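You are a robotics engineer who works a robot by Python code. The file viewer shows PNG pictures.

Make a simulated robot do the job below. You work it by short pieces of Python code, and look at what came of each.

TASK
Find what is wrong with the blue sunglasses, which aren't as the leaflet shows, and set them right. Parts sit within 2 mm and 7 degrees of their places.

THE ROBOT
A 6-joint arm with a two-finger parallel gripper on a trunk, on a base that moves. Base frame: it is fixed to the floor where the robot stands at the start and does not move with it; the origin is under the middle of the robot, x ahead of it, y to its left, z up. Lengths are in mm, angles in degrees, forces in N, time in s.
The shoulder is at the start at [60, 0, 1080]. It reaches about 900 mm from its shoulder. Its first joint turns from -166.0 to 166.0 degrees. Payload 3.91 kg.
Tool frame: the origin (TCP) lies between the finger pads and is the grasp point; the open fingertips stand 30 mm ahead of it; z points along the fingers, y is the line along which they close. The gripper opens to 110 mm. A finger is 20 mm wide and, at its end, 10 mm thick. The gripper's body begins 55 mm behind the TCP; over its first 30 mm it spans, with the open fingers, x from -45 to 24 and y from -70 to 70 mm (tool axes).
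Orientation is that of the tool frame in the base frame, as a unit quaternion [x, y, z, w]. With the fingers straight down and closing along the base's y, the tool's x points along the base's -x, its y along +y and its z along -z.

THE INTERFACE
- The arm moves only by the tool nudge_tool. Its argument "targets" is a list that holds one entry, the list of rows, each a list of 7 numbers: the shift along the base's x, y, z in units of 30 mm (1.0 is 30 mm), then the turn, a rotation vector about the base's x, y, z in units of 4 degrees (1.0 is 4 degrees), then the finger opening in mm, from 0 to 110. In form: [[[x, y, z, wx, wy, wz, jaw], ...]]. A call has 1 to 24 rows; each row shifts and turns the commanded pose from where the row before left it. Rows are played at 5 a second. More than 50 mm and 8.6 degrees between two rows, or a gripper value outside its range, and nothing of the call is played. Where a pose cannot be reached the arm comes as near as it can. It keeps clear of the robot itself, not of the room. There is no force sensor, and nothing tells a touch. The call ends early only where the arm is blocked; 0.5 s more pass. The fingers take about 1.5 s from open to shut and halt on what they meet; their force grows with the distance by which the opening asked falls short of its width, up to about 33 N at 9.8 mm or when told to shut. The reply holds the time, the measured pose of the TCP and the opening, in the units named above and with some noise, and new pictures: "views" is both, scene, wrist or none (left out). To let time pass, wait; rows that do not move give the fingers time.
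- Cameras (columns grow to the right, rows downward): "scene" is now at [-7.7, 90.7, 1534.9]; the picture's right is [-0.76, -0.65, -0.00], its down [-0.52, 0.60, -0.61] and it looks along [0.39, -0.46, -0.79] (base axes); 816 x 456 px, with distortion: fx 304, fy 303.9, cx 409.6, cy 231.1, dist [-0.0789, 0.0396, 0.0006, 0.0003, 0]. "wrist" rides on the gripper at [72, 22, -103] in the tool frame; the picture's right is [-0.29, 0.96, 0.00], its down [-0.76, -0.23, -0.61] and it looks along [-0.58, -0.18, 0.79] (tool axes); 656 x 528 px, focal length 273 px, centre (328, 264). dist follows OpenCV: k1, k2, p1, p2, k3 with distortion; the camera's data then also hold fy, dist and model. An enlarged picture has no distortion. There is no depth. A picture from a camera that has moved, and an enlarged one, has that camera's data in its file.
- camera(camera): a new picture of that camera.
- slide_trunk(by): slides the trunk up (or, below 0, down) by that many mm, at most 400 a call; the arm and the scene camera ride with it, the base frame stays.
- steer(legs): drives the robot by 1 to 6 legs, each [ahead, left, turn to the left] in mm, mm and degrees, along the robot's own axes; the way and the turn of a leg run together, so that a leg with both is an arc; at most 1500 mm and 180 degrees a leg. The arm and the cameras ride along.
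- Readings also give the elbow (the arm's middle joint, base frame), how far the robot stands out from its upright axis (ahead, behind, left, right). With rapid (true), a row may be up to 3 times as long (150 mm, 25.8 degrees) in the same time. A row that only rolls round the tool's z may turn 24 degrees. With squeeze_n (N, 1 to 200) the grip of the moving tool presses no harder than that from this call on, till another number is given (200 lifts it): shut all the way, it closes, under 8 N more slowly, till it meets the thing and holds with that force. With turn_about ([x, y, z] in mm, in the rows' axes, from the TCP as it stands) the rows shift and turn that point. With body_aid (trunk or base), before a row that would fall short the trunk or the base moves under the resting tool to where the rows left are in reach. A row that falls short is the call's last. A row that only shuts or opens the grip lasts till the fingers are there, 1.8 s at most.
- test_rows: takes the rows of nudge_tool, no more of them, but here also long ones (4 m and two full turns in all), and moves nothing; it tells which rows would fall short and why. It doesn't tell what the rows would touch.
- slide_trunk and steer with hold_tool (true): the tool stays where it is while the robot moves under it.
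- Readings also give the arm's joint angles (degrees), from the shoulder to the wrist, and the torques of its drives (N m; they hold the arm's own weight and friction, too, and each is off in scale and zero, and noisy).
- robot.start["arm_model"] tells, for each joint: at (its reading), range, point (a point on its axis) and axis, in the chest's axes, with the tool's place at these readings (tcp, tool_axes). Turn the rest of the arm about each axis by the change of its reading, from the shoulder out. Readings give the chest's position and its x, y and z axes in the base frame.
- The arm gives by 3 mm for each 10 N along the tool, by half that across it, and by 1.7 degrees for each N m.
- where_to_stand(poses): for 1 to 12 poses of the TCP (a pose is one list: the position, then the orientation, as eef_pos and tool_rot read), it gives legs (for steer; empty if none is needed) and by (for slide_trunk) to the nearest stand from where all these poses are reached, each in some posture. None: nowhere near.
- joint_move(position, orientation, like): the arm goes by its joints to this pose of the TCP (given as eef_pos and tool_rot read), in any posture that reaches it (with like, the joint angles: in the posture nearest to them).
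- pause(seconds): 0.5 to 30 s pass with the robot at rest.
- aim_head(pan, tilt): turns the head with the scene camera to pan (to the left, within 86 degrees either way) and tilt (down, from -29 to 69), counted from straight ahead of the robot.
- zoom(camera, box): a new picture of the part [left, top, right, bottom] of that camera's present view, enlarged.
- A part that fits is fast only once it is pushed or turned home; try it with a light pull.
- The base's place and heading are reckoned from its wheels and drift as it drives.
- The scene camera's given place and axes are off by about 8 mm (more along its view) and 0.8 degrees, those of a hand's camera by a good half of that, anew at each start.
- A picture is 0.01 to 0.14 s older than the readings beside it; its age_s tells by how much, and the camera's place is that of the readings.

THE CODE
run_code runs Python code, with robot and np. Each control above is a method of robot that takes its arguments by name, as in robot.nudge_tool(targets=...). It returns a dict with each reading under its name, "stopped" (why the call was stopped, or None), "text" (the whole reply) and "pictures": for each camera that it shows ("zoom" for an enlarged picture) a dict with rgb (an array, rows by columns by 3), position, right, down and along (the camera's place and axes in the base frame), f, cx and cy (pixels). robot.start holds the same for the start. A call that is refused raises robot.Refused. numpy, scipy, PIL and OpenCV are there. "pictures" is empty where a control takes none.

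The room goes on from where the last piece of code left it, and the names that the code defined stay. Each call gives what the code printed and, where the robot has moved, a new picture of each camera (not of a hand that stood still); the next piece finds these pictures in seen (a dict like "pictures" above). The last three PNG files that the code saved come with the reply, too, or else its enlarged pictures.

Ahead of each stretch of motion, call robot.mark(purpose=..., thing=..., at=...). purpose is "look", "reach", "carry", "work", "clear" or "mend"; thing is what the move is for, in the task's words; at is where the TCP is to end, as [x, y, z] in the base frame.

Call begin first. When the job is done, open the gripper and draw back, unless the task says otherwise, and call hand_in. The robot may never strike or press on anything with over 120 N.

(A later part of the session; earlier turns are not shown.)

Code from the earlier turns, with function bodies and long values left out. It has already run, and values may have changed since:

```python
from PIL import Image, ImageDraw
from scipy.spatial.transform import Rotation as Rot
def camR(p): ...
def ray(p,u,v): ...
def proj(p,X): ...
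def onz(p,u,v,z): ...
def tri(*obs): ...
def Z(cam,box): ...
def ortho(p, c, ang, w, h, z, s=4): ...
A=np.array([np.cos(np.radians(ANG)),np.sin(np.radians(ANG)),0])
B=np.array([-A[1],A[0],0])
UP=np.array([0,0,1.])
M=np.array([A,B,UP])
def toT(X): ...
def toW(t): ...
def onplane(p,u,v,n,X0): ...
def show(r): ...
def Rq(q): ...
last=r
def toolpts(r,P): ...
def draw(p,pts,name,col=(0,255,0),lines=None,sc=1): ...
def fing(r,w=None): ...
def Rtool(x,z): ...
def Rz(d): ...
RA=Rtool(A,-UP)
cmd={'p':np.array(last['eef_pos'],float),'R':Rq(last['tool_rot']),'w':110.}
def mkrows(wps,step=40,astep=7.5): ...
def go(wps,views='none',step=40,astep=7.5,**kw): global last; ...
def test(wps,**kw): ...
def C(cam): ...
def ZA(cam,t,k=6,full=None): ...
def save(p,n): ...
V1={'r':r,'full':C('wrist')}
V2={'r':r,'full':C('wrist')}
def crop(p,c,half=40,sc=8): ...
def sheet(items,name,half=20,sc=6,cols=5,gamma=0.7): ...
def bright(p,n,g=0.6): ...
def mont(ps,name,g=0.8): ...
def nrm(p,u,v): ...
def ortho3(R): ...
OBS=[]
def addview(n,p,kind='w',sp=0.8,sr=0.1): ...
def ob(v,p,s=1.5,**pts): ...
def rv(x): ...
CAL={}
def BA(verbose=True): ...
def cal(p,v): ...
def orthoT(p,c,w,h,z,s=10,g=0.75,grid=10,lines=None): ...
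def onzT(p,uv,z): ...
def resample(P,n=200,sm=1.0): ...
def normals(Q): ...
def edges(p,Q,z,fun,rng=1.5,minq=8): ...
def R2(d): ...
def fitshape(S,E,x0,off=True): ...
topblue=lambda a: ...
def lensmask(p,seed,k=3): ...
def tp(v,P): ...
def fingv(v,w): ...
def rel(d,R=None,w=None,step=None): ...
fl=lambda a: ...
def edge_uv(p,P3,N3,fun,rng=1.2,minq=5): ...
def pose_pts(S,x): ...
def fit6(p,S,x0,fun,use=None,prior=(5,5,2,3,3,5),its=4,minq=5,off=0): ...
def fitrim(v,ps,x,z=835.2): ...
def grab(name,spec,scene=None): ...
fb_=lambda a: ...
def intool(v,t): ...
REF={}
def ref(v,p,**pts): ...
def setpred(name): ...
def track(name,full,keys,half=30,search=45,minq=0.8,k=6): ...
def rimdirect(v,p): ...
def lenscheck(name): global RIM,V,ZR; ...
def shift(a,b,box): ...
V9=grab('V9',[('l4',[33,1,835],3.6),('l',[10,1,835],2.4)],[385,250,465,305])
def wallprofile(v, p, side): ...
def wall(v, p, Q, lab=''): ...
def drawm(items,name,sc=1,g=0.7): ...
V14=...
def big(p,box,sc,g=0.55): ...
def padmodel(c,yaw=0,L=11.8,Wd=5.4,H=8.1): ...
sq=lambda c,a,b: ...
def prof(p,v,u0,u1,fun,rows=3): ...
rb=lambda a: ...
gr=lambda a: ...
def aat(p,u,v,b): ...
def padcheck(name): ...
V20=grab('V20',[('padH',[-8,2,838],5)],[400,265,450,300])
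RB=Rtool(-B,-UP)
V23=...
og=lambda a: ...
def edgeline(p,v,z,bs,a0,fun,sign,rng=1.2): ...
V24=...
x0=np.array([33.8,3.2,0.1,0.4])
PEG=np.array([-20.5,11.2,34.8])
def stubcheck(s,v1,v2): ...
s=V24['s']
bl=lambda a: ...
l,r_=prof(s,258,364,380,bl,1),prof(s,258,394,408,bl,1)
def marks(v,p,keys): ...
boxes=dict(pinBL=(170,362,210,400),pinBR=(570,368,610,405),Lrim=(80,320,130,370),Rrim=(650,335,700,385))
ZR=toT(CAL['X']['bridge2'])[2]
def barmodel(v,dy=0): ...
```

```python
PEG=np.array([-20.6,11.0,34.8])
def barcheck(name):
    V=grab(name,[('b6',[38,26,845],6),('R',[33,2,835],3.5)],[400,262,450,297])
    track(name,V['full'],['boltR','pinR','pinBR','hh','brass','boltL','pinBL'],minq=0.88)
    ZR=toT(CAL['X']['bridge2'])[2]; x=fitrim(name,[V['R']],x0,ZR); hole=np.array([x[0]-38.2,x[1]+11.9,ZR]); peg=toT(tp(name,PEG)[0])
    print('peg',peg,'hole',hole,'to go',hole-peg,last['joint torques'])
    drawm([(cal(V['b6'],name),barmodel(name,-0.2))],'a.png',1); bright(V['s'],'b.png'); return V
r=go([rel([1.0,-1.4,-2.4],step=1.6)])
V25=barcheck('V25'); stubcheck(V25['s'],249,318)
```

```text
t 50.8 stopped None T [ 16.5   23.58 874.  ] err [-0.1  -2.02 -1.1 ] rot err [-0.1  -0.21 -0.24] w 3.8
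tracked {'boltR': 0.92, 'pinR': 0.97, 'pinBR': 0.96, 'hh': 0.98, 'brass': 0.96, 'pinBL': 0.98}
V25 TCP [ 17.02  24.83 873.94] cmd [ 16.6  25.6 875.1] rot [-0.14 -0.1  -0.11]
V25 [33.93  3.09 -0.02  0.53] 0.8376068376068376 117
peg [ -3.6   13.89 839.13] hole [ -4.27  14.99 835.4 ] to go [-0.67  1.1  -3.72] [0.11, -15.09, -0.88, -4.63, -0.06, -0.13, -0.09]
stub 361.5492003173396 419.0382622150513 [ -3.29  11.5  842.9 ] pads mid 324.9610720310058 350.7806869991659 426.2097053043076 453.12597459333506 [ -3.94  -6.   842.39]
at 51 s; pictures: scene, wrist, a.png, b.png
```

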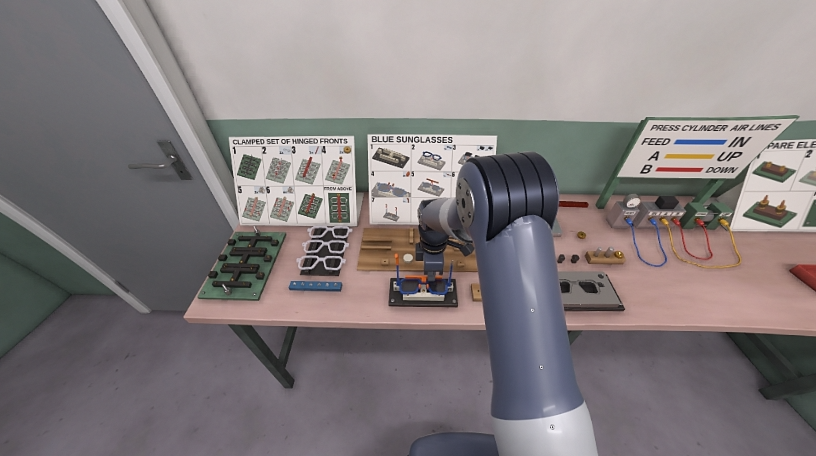

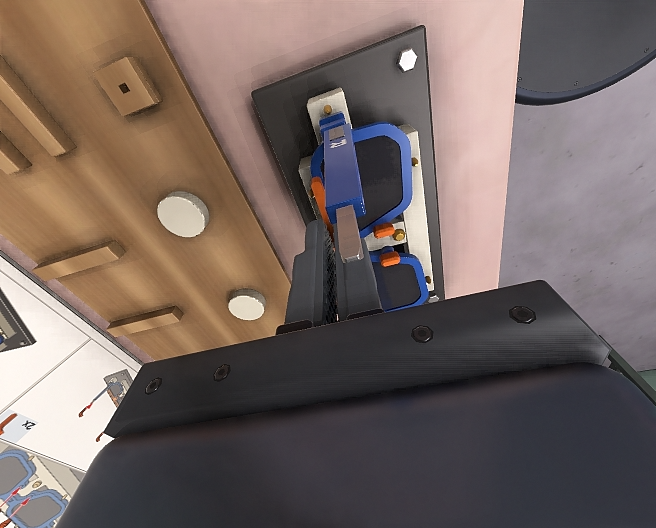

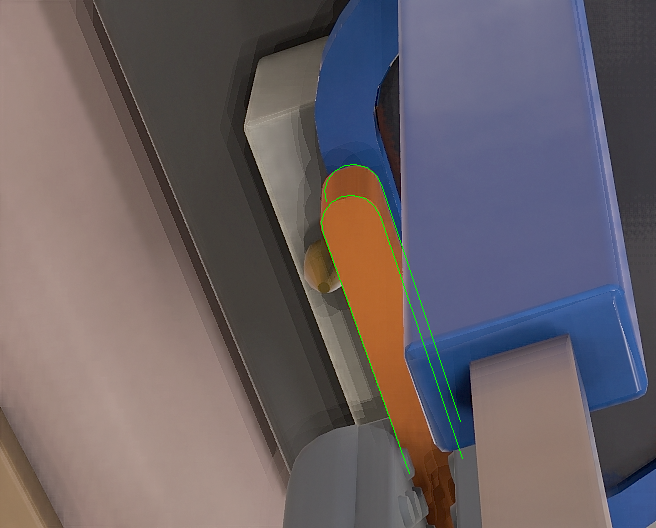

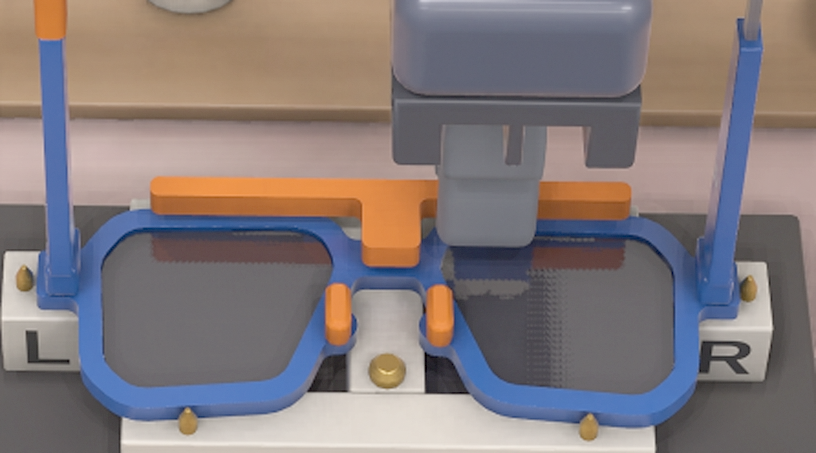

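```python
r=go([rel([-0.6,0.85,-0.2]),(None,None,None)])
V26=barcheck('V26'); stubcheck(V26['s'],249,318)
```

```text
t 51.3 stopped None T [ 15.95  24.56 874.1 ] err [-0.05 -1.89 -0.8 ] rot err [-0.1  -0.21 -0.24] w 3.8
tracked {'boltR': 0.95, 'pinR': 0.97, 'pinBR': 0.97, 'hh': 0.97, 'brass': 0.96, 'pinBL': 0.98}
V26 TCP [ 16.49  25.73 874.25] cmd [ 16.    26.45 874.9 ] rot [-0.11 -0.06 -0.1 ]
V26 [33.93  3.23 -0.11  0.55] 0.8508771929824561 114
peg [ -4.15  14.81 839.44] hole [ -4.27  15.13 835.45] to go [-0.12  0.32 -4.  ] [0.06, -14.51, -0.68, -4.54, -0.04, -0.15, -0.1]
stub 358.5011372951685 416.11567396958816 [ -3.93  11.5  843.  ] pads mid 324.93877506591554 350.7695199135182 426.1651719731456 453.116166158221 [ -3.94  -6.   842.51]
at 51 s; pictures: scene, wrist, a.png, b.png
```

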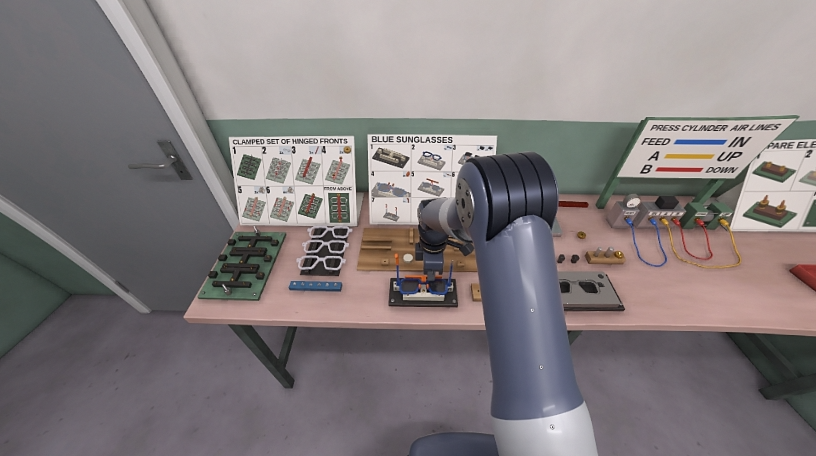

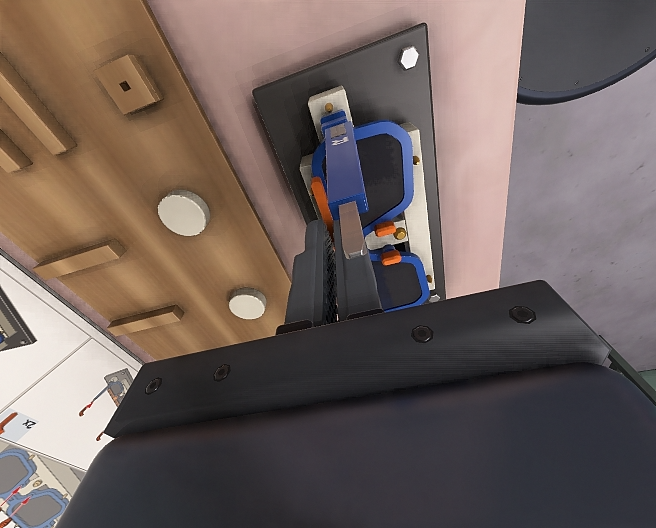

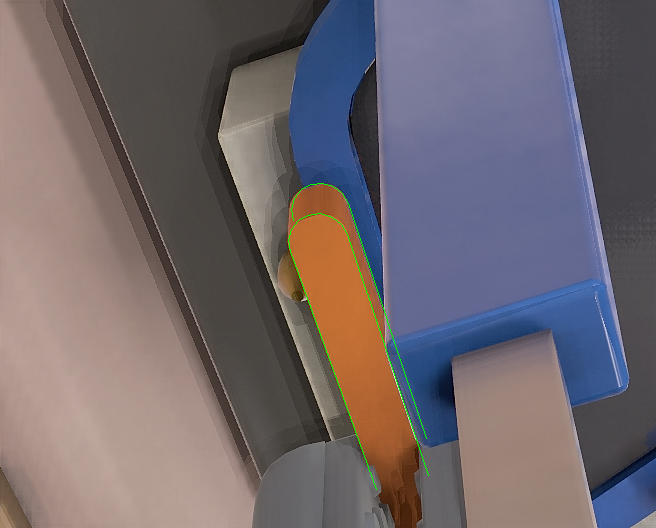

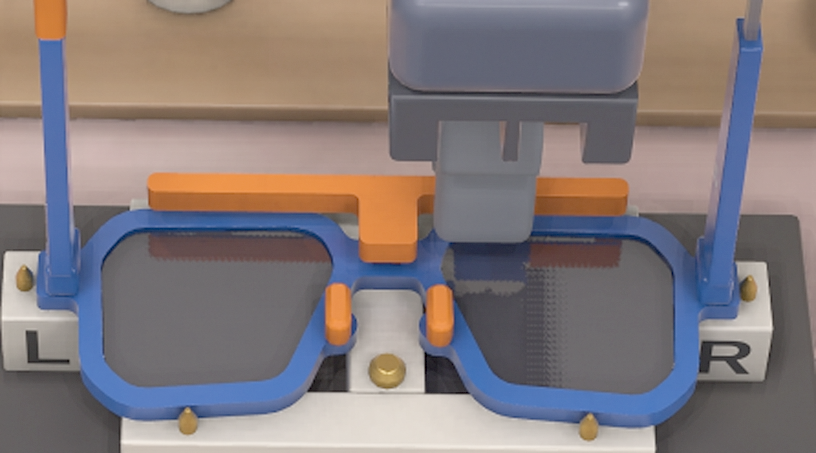

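```python
r=go([rel([0,0.35,-1.2]),(cmd['p']+np.array([0,0.35,-4.4])@M,None,None,1.1),(None,None,None)])
V27=barcheck('V27')
```

```text
t 52.6 stopped None T [ 16.85  25.04 869.7 ] err [ 0.85 -1.76 -0.8 ] rot err [-0.16  0.2  -0.24] w 3.8
tracked {'boltR': 0.94, 'pinBR': 0.98, 'hh': 0.98, 'brass': 0.96, 'pinBL': 0.96}
V27 TCP [ 16.94  26.06 869.95] cmd [ 16.   26.8 870.5] rot [-0.08  0.09 -0.15]
V27 [34.15  2.87  0.9   0.4 ] 0.7983870967741935 124
peg [ -3.8   15.18 835.2 ] hole [ -4.05  14.77 835.49] to go [-0.25 -0.41  0.29] [1.19, -14.21, -0.45, -4.53, -0.24, 0.08, -0.17]
at 53 s; pictures: scene, wrist, a.png, b.png
```

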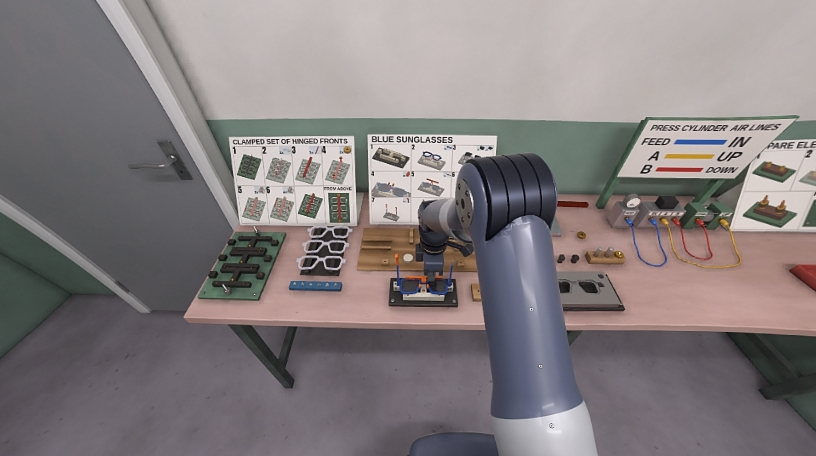

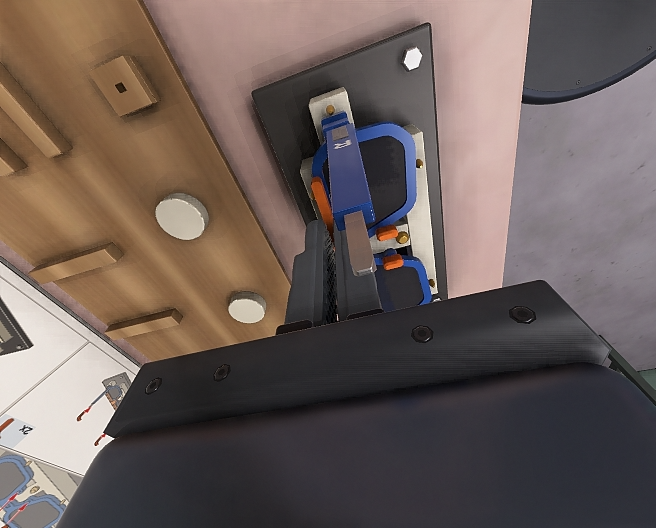

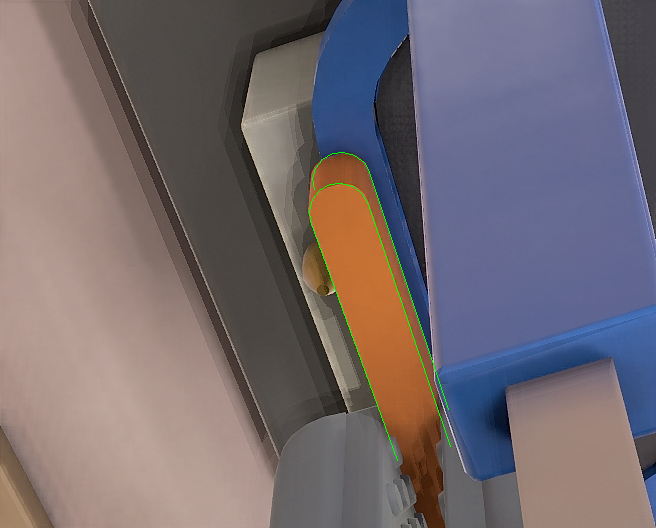

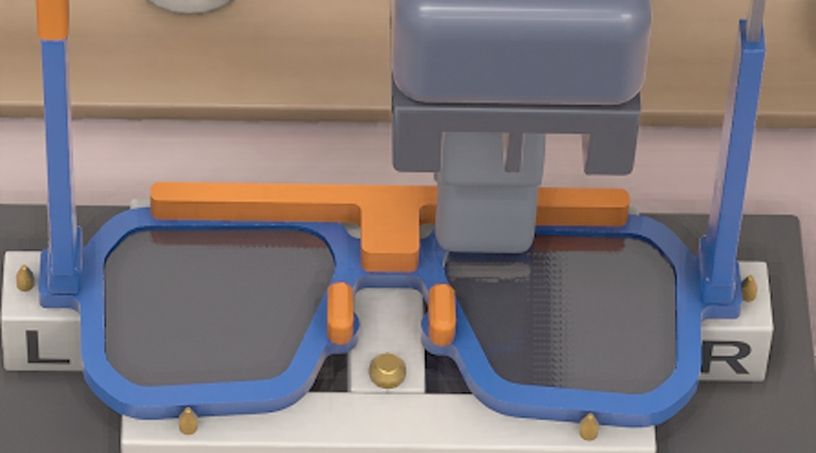

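```python
robot.mark(purpose='work',thing='brow bar (push home)',at=toW([16.4,26,869]).tolist())
r=go([rel([-0.3,0,-6],step=1.2),(None,None,None)])
V28=barcheck('V28')
```

```text
t 54.1 stopped None T [ 16.87  25.18 869.4 ] err [ 1.17 -1.62  4.9 ] rot err [-0.    0.26 -0.09] w 3.8
tracked {'boltR': 0.93, 'pinR': 0.89, 'pinBR': 0.97, 'hh': 0.98, 'brass': 0.96, 'pinBL': 0.95}
V28 TCP [ 17.02  26.2  869.54] cmd [ 15.7  26.8 864.5] rot [ 0.06  0.27 -0.1 ]
V28 [34.18  3.3  -0.23  0.57] 0.8839285714285714 112
peg [ -3.82  15.38 834.83] hole [ -4.02  15.2  835.56] to go [-0.2  -0.18  0.74] [1.02, -8.8, -0.45, -1.59, -0.19, -0.75, -0.1]
at 54 s; pictures: scene, wrist, a.png, b.png
```

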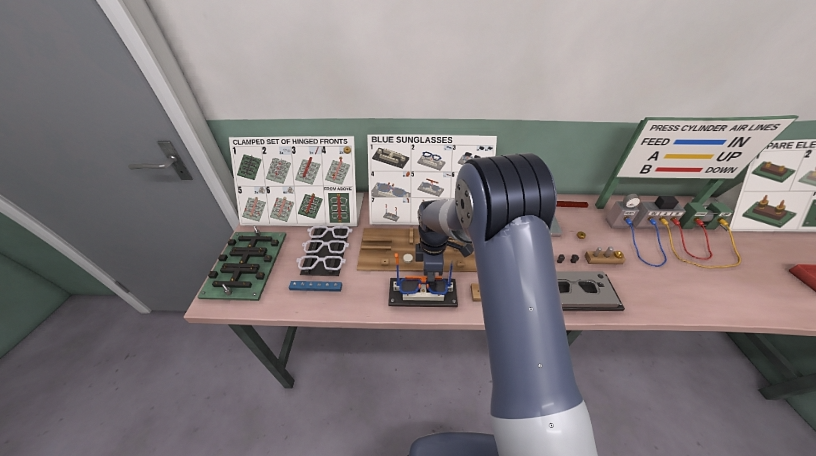

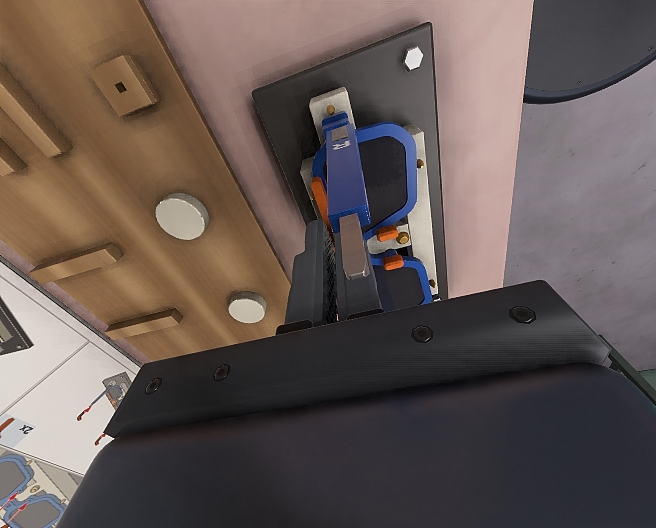

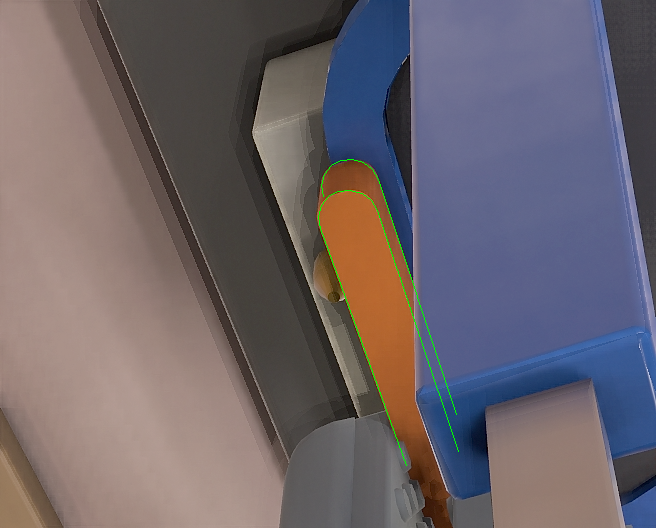

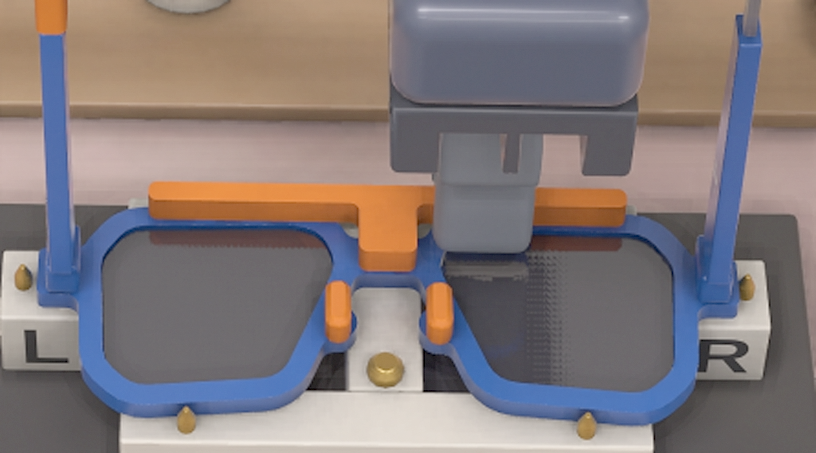

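```python
r=go([rel([0,0,7.8],step=2.6),(None,None,None)])
V29=barcheck('V29')
boxes=dict(pinBL=(170,402,210,440),pinBR=(570,408,610,445),Lrim=(80,360,130,410),Rrim=(650,375,700,425),barL=(140,175,200,222),padR=(420,278,460,350))
print({k:np.round(shift(V28['s'],V29['s'],bx),1).tolist() for k,bx in boxes.items()})
```

```text
t 55.0 stopped None T [ 15.14  25.71 871.3 ] err [-0.56 -1.09 -1.  ] rot err [-0.26 -0.    0.01] w 3.8
tracked {'boltR': 0.94, 'pinR': 0.94, 'pinBR': 0.92, 'hh': 0.97, 'brass': 0.95, 'pinBL': 0.96}
V29 TCP [ 16.3   26.22 870.3 ] cmd [ 15.7  26.8 872.3] rot [-0.22 -0.12 -0.07]
V29 [32.93  2.9   0.12  0.42] 0.8735632183908046 87
peg [ -4.3   15.22 835.5 ] hole [ -5.27  14.8  835.53] to go [-0.97 -0.42  0.03] [-0.41, -15.19, -0.52, -4.87, -0.1, -0.07, -0.08]
{'pinBL': [1.7, 0.3], 'pinBR': [2.4, 0.1], 'Lrim': [-0.8, -1.0], 'Rrim': [0.7, -1.9], 'barL': [-0.9, -0.9], 'padR': [0.2, -1.6]}
at 55 s; pictures: scene, wrist, a.png, b.png
```

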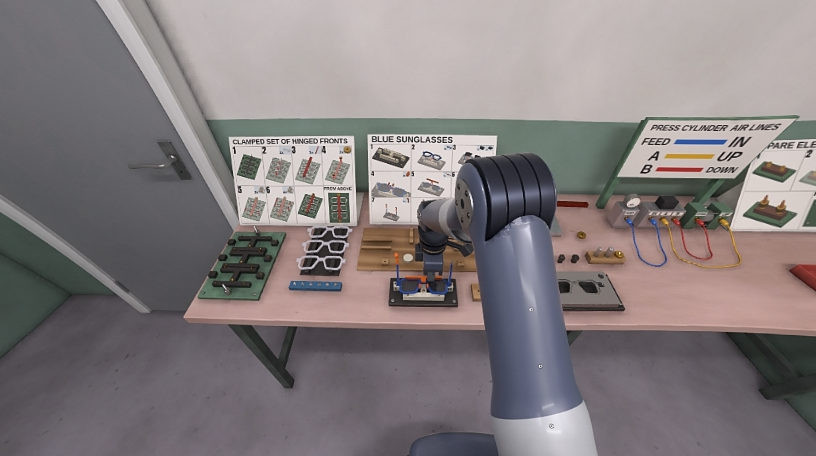

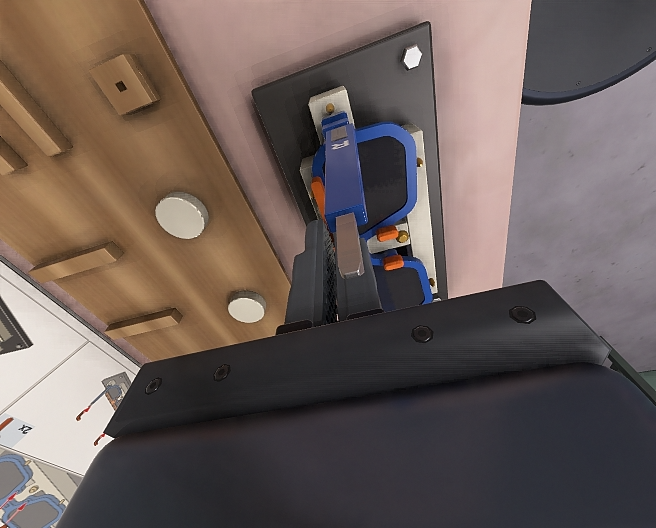

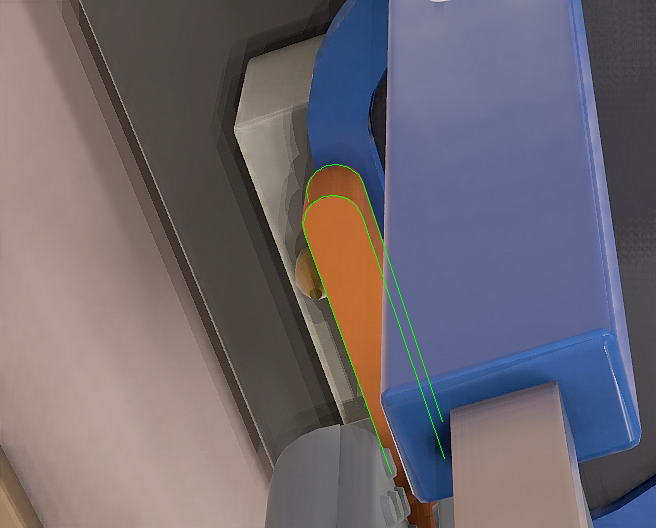

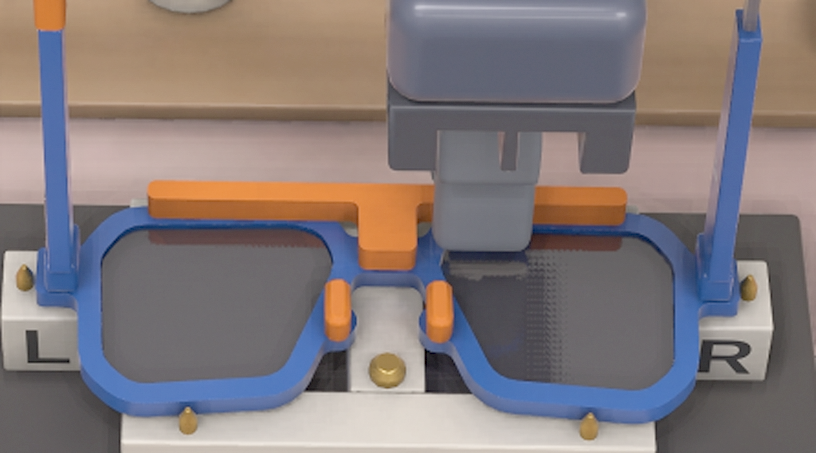

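```python
ob('V23',V23['tip'],tipO=(167,196)); ob('V1',V1['tip'],tipO=(398,204)); ob('V2',V2['tip'],s=3,tipO=(417,40))
ob('V1',V1['tip'],s=3,tipV1=(263,225),tipV2=(227,261),tipE=(197,386)); ob('V2',V2['tip'],s=3,tipV1=(245,75),tipV2=(202,130),tipE=(172,319))
ob('V1',V1['tip'],s=2,railN=(310,96)); ob('V23',V23['tip'],s=2,railN=(35,83))
BA(False); X=CAL['X']
for k in('tipO','tipV1','tipV2','tipE','railN','wire'): print(k,toT(X[k]))
zt=toT(X['tipO'])[2]
ims=[orthoT(cal(p,v),(158,188),56,76,zt,8,grid=5) for p,v in((V1['tip'],'V1'),(V2['tip'],'V2'),(V23['tip'],'V23'))]
Image.fromarray(np.hstack(ims)).save('a.png')
```

```text
tipO [169.47 149.76 818.13]
tipV1 [173.87 177.83 817.66]
tipV2 [170.14 188.44 818.75]
tipE [150.2  210.45 820.62]
railN [191.05 155.39 815.46]
wire [ 65.54   9.64 938.98]
at 55 s; pictures: a.png
```

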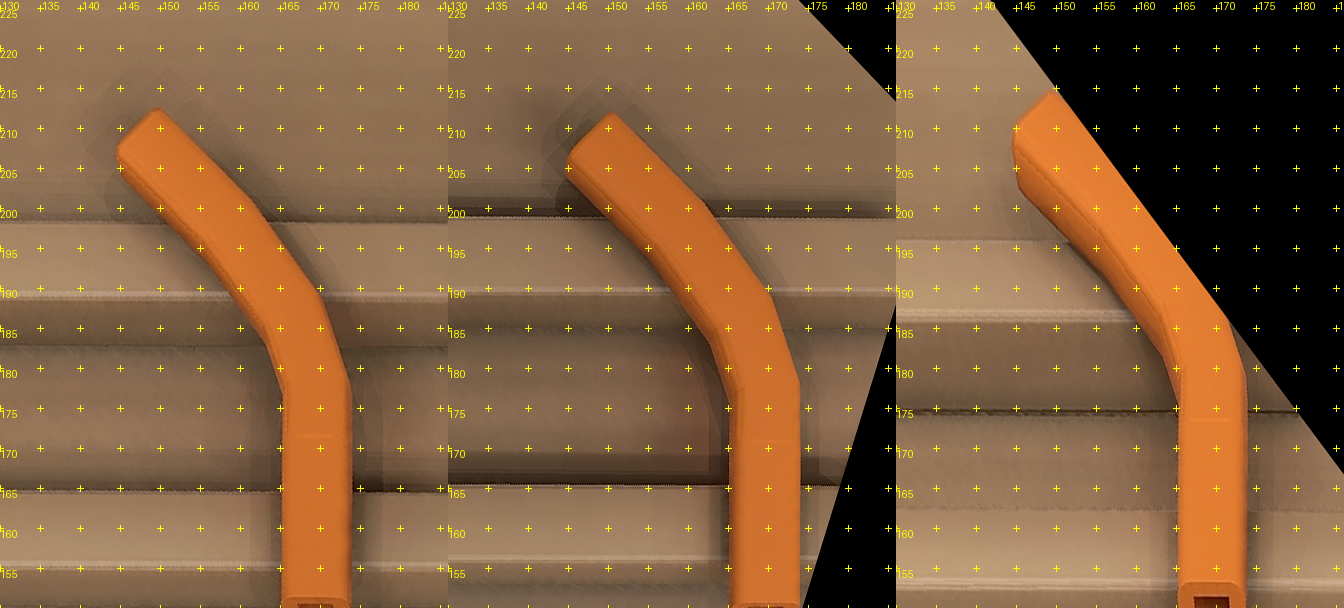

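```python
RH=Rtool(-UP,-A)
wp_tip=[(toW([16,36,895]),None,14,22),(toW([45,90,905]),Rz(-20)@RA,17,40),(toW([125,148,895]),Rz(-62)@RA,18,40),(toW([167,162,874]),RB,18,40),(toW([167.8,163,860]),RB,18,8)]
test(wp_tip+[(toW([168,163,847]),RB,18),(toW([165,150,900]),RB,18),(toW([105,12,975]),RH,18),(toW([94.5,9.6,926]),RH,18)],step=100,astep=30)
```

```text
18 every row is in reach
at 55 s; pictures: scene, wrist
```

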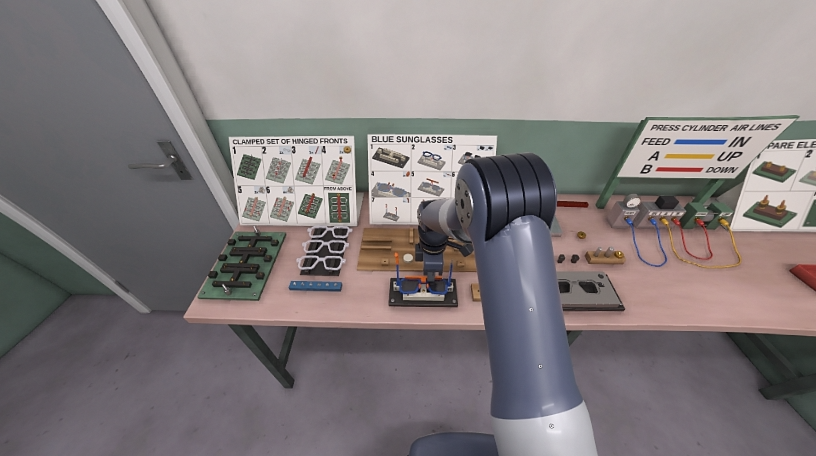

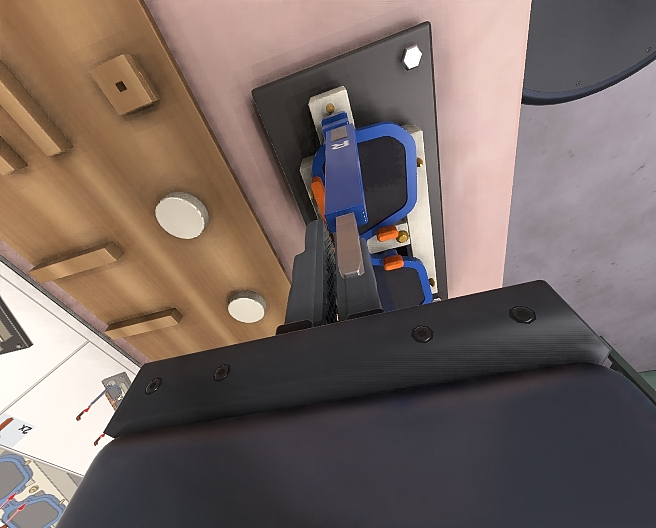

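```python
robot.mark(purpose='clear',thing='brow bar',at=toW([16,27,882]).tolist())
r=go([rel([0.3,0,-2.0]),(None,None,11),(None,None,11),(toW([16,27,882]),None,11,6)],squeeze_n=200)
robot.mark(purpose='reach',thing='right tip',at=toW([169.6,163,847]).tolist())
r=go(wp_tip)
V30=grab('V30',[('tip',[169,160,818],6),('tip2',[160,180,818],3),('hh',[111,104,815],5),('rail',[190,160,815],5)],[380,245,470,310])
V30['s2']=Z('scene',[450,220,505,265])
mont([V30['tip'],V30['tip2']],'a.png',0.7); mont([V30['hh'],V30['rail']],'b.png',0.7); bright(V30['s'],'c.png')
```

```text
t 56.5 stopped None T [ 17.32  25.42 881.  ] err [ 1.32 -1.58 -1.  ] rot err [-0.2  -0.16  0.01] w 11.0
t 60.2 stopped None T [168.85 160.3  859.6 ] err [ 1.05 -2.7  -0.4 ] rot err [-0.11 -0.04 -0.11] w 17.3
at 60 s; pictures: scene, wrist, a.png, b.png, c.png
```

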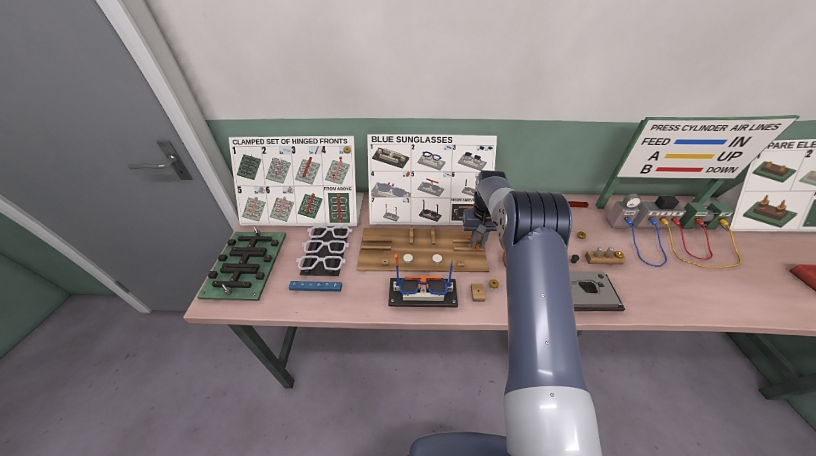

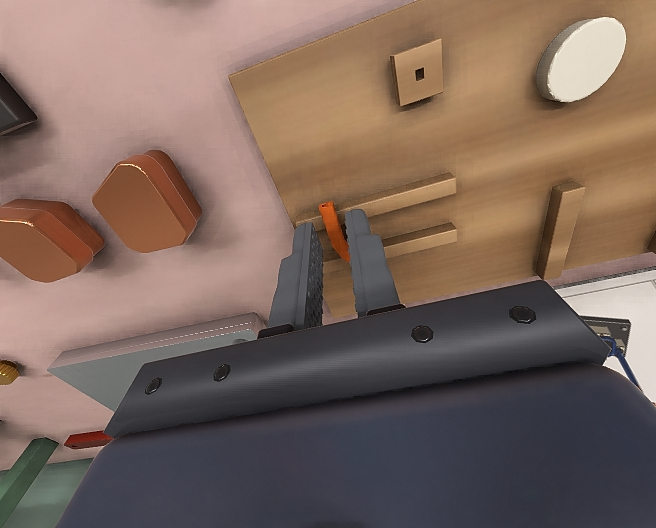

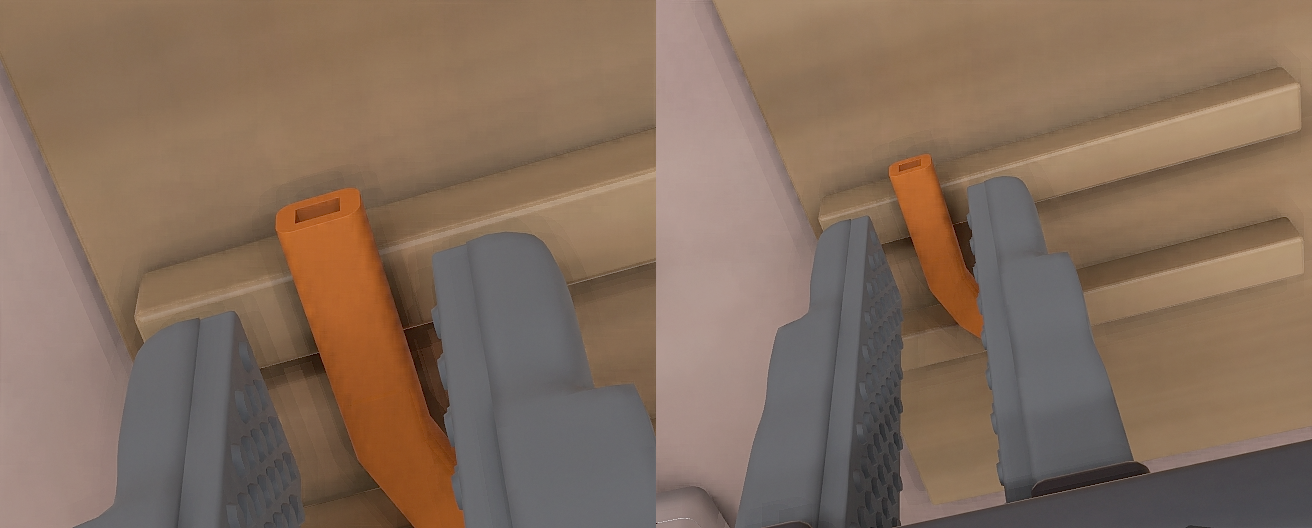

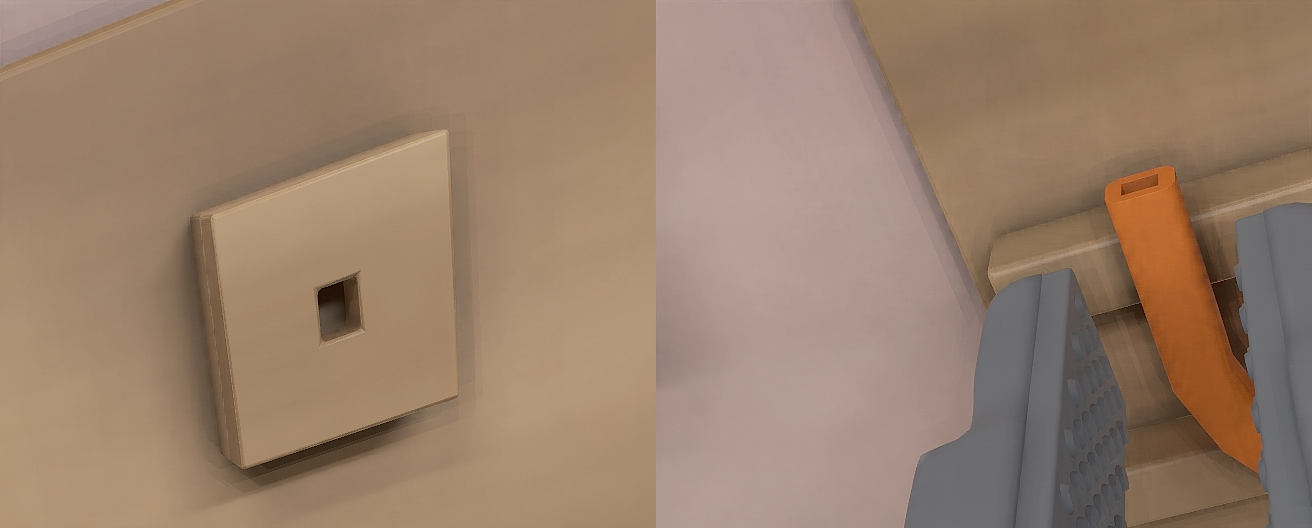

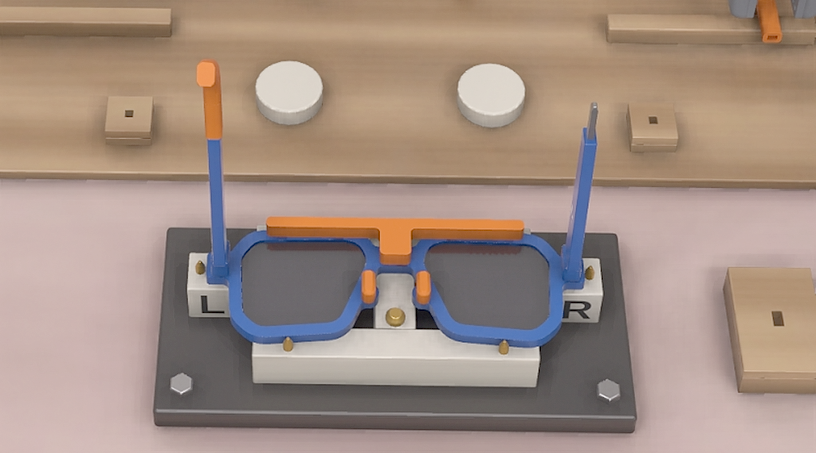

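```python
ob('V30',V30['tip'],tipO=(318,211)); ob('V30',V30['tip'],s=3,railN=(138,320),tipV1=(357,455))
ob('V30',V30['hh'],hh=(341,308),h2=(213,215),h3=(446,131),h4=(457,396),h1=(244,467))
BA(False); X=CAL['X']
for k in('tipO','tipV1','railN','hh','h1','h2','h3','h4'): print(k,toT(X[k]))
print(toT(CAL['P']['V30'][2]),M@Rot.from_matrix(CAL['P']['V30'][3]@cmd['R'].T).as_rotvec(degrees=True),CAL['dt'])
o=toT(X['tipO'])
def rrect(w,h,r,n=4):
    P=[]
    for cx,cy,a0 in((w/2-r,h/2-r,0),(-w/2+r,h/2-r,90),(-w/2+r,-h/2+r,180),(w/2-r,-h/2+r,270)):
        for a in np.radians(a0+np.linspace(0,90,n)): P.append((cx+r*np.cos(a),cy+r*np.sin(a)))
    return np.array(P+P[:1])
def tipmodel(o,e1,e2,e3,W=8.6,T=6.4):
    # o: centre of the opening, e1 along the sleeve, e2 across (wide), e3 across (thin); base frame
    f=lambda P,s:o+s*e1+P[:,:1]*e2+P[:,1:]*e3
    return [f(rrect(W,T,1.8),0),f(rrect(4.8,2.6,0.01),0),f(rrect(W,T,1.8),27.5)]
drawm([(cal(V30['tip'],'V30'),tipmodel(X['tipO'],B,A,UP)),(cal(V23['tip'],'V23'),tipmodel(X['tipO'],B,A,UP))],'a.png')
```

```text
tipO [169.49 149.74 818.03]
tipV1 [173.97 177.81 817.59]
railN [191.08 157.06 813.98]
hh [111.13 103.72 814.75]
h1 [120.98 113.56 814.24]
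h2 [121.    93.87 814.61]
h3 [101.37  94.04 814.54]
h4 [101.49 113.61 814.66]
[168.6  161.32 859.59] [-0.12 -0.05  0.12] [ 4.86 -1.88  1.35]
at 60 s; pictures: a.png
```

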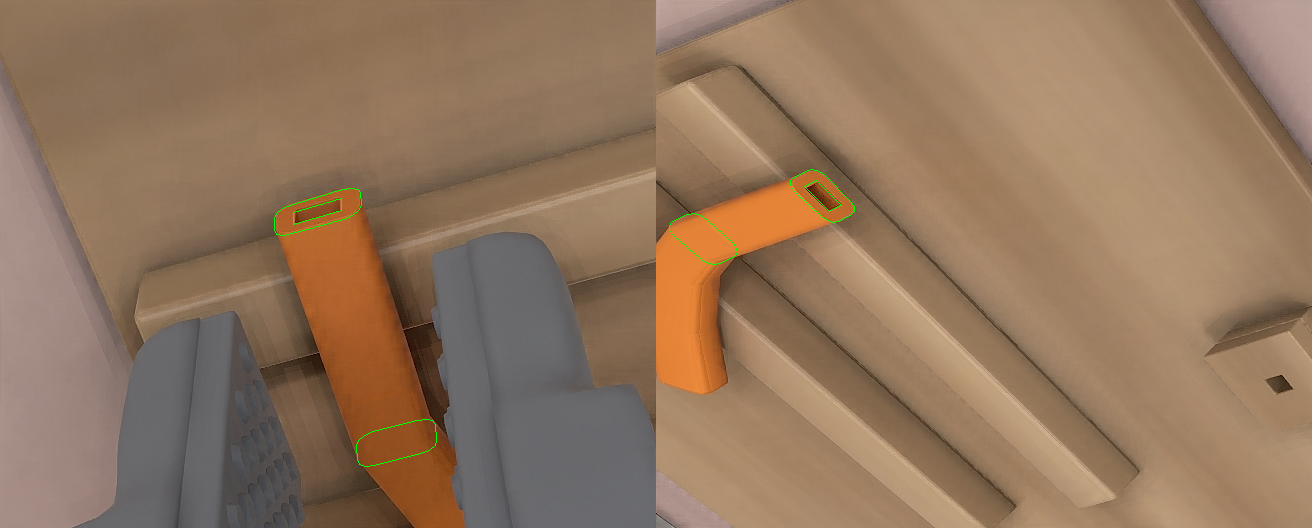

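```python
c=cmd['p'].copy()
r=go([(c+np.array([0.9,3.5,-6])@M,None,14),(c+np.array([0.9,3.5,-13.2])@M,None,14,3.6)])
r=go([(None,None,0)],squeeze_n=30)
V31=grab('V31',[('tip',[169,160,818],6),('hh',[111,104,815],5)])
V31['s2']=Z('scene',[450,220,505,265])
REF.clear(); ref('V30',V30['hh'],hh=(341,308),h2=(213,215),h3=(446,131),h4=(457,396),h1=(244,467))
track('V31',V31['full'],['hh','h1','h2','h3','h4'],minq=0.85); print(last['joint torques'])
drawm([(cal(V31['tip'],'V31'),tipmodel(CAL['X']['tipO'],B,A,UP))],'a.png',2); bright(V31['s2'],'b.png')
```

```text
t 61.0 stopped None T [170.42 164.55 845.9 ] err [ 1.72 -1.95 -0.9 ] rot err [-0.22 -0.08 -0.11] w 14.1
t 61.6 stopped None T [168.62 164.38 846.7 ] err [-0.08 -2.12 -0.1 ] rot err [-0.22 -0.08  0.04] w 8.0
tracked {'hh': 0.98, 'h1': 0.96, 'h2': 0.95, 'h3': 0.96, 'h4': 0.94}
V31 TCP [169.95 165.91 846.38] cmd [168.7 166.5 846.8] rot [-0.29 -0.14  0.04]
[0.04, -18.08, -0.6, -5.47, -0.01, -0.1, -0.08]
at 62 s; pictures: scene, wrist, a.png, b.png
```

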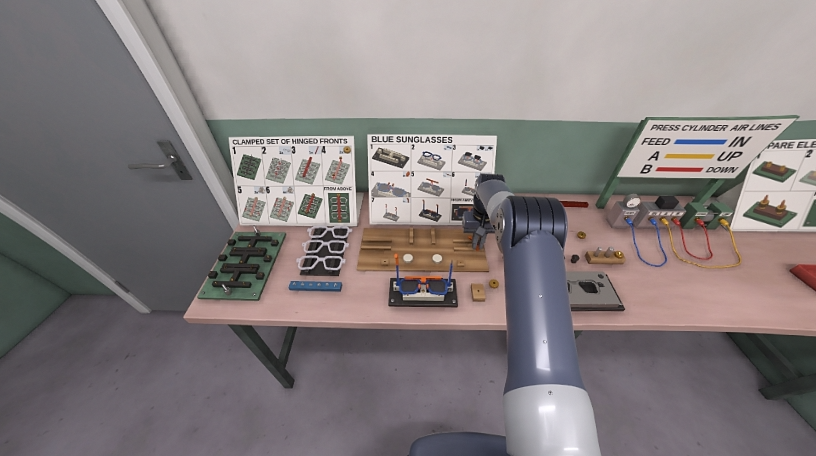

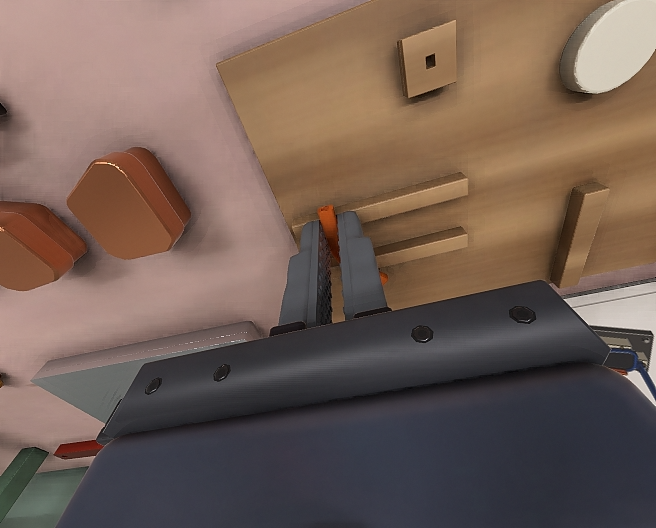

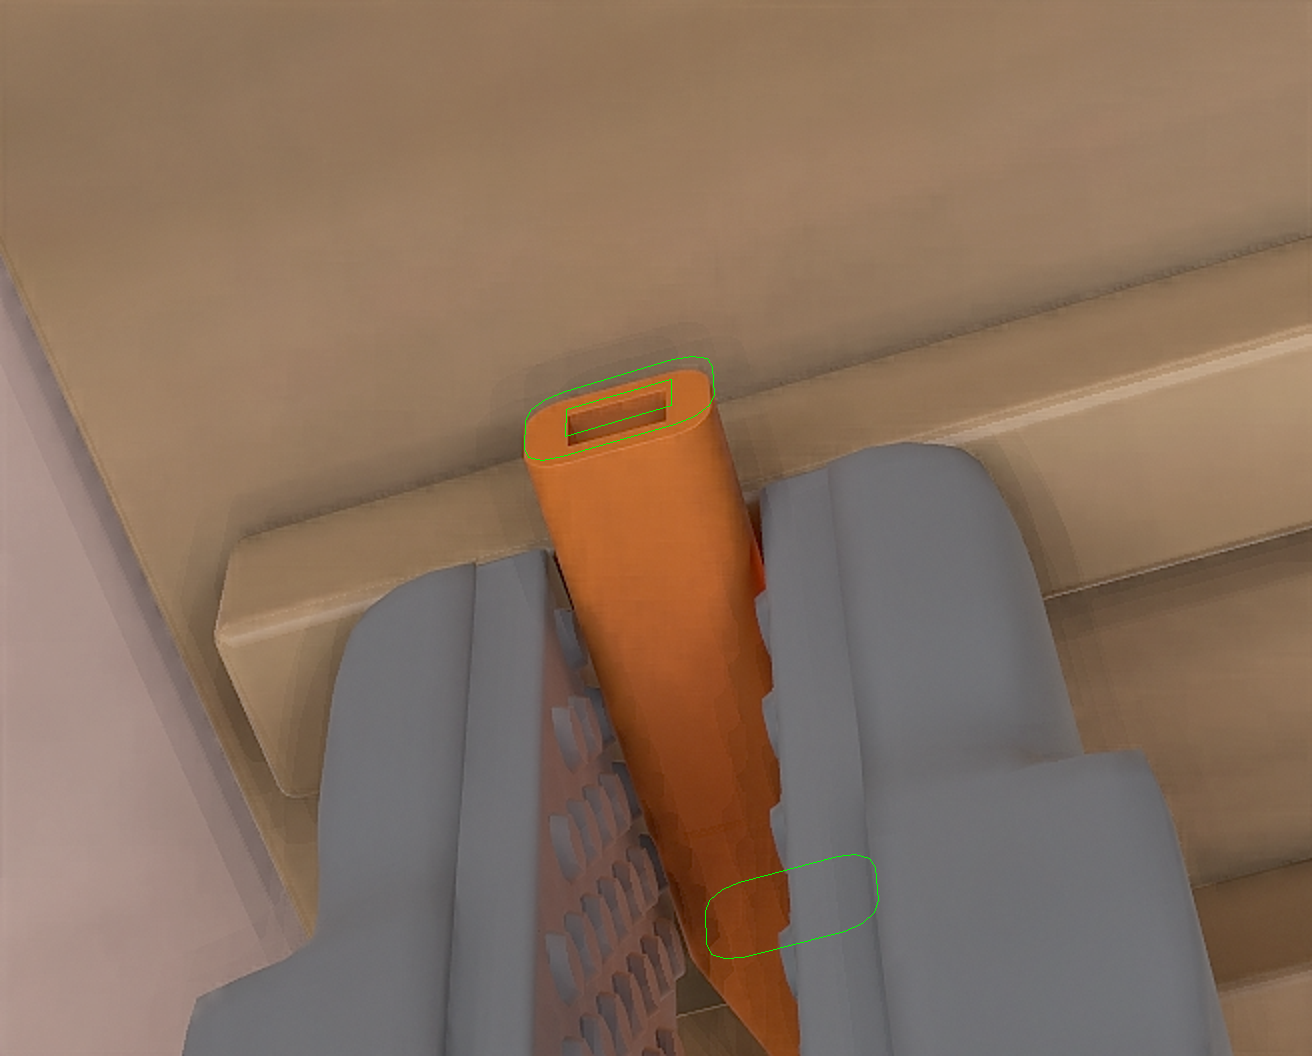

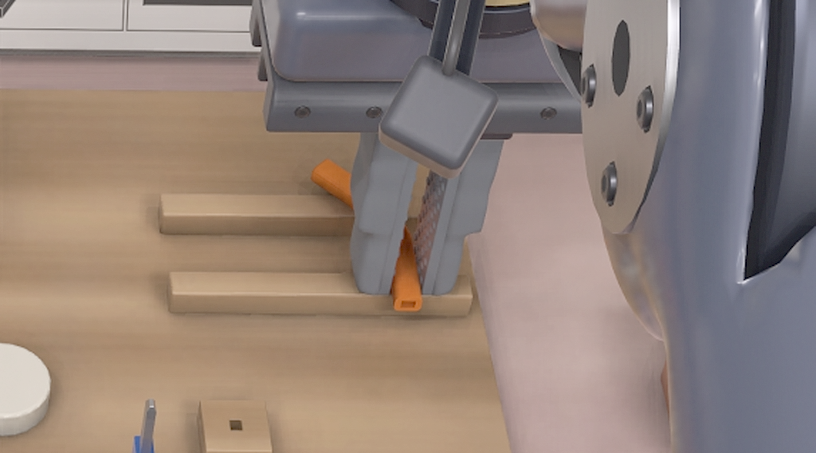

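```python
robot.mark(purpose='carry',thing='right tip',at=toW([94,9.6,935]).tolist())
c0=toT(cmd['p']); Rs=cmd['R'].copy(); rvec=Rot.from_matrix(RH@Rs.T).as_rotvec()
Ri=lambda f:Rot.from_rotvec(rvec*f).as_matrix()@Rs
wps=[(toW(c0+[0,0,8]),None,None,8),(toW(c0+[0,-3,30]),Ri(0.04),None,25),(toW([162,135,915]),Ri(0.28),None),(toW([140,75,958]),Ri(0.62),None),(toW([110,22,976]),Ri(0.93),None),(toW([97,10.5,973]),RH,None),(toW([94.5,10,966]),RH,None,4)]
r=go(wps,astep=7.8); print(r['joint angles'])
V32=grab('V32',[('wire',[65.5,9.6,943],6),('t3',[65.5,9.6,935],2.6),('Lt',[-74,5,945],5)],[425,235,485,285])
mont([V32['wire'],V32['t3']],'a.png',0.7); bright(V32['s'],'b.png'); bright(V32['Lt'],'c.png',0.8)
```

```text
t 66.1 stopped None T [ 96.73   9.39 964.  ] err [ 2.23 -0.61 -2.  ] rot err [-0.32 -0.12 -0.07] w 8.0
[13.1, 68.2, 0.0, 72.0, 75.1, 102.0, -141.5]
at 66 s; pictures: scene, wrist, a.png, b.png, c.png
```

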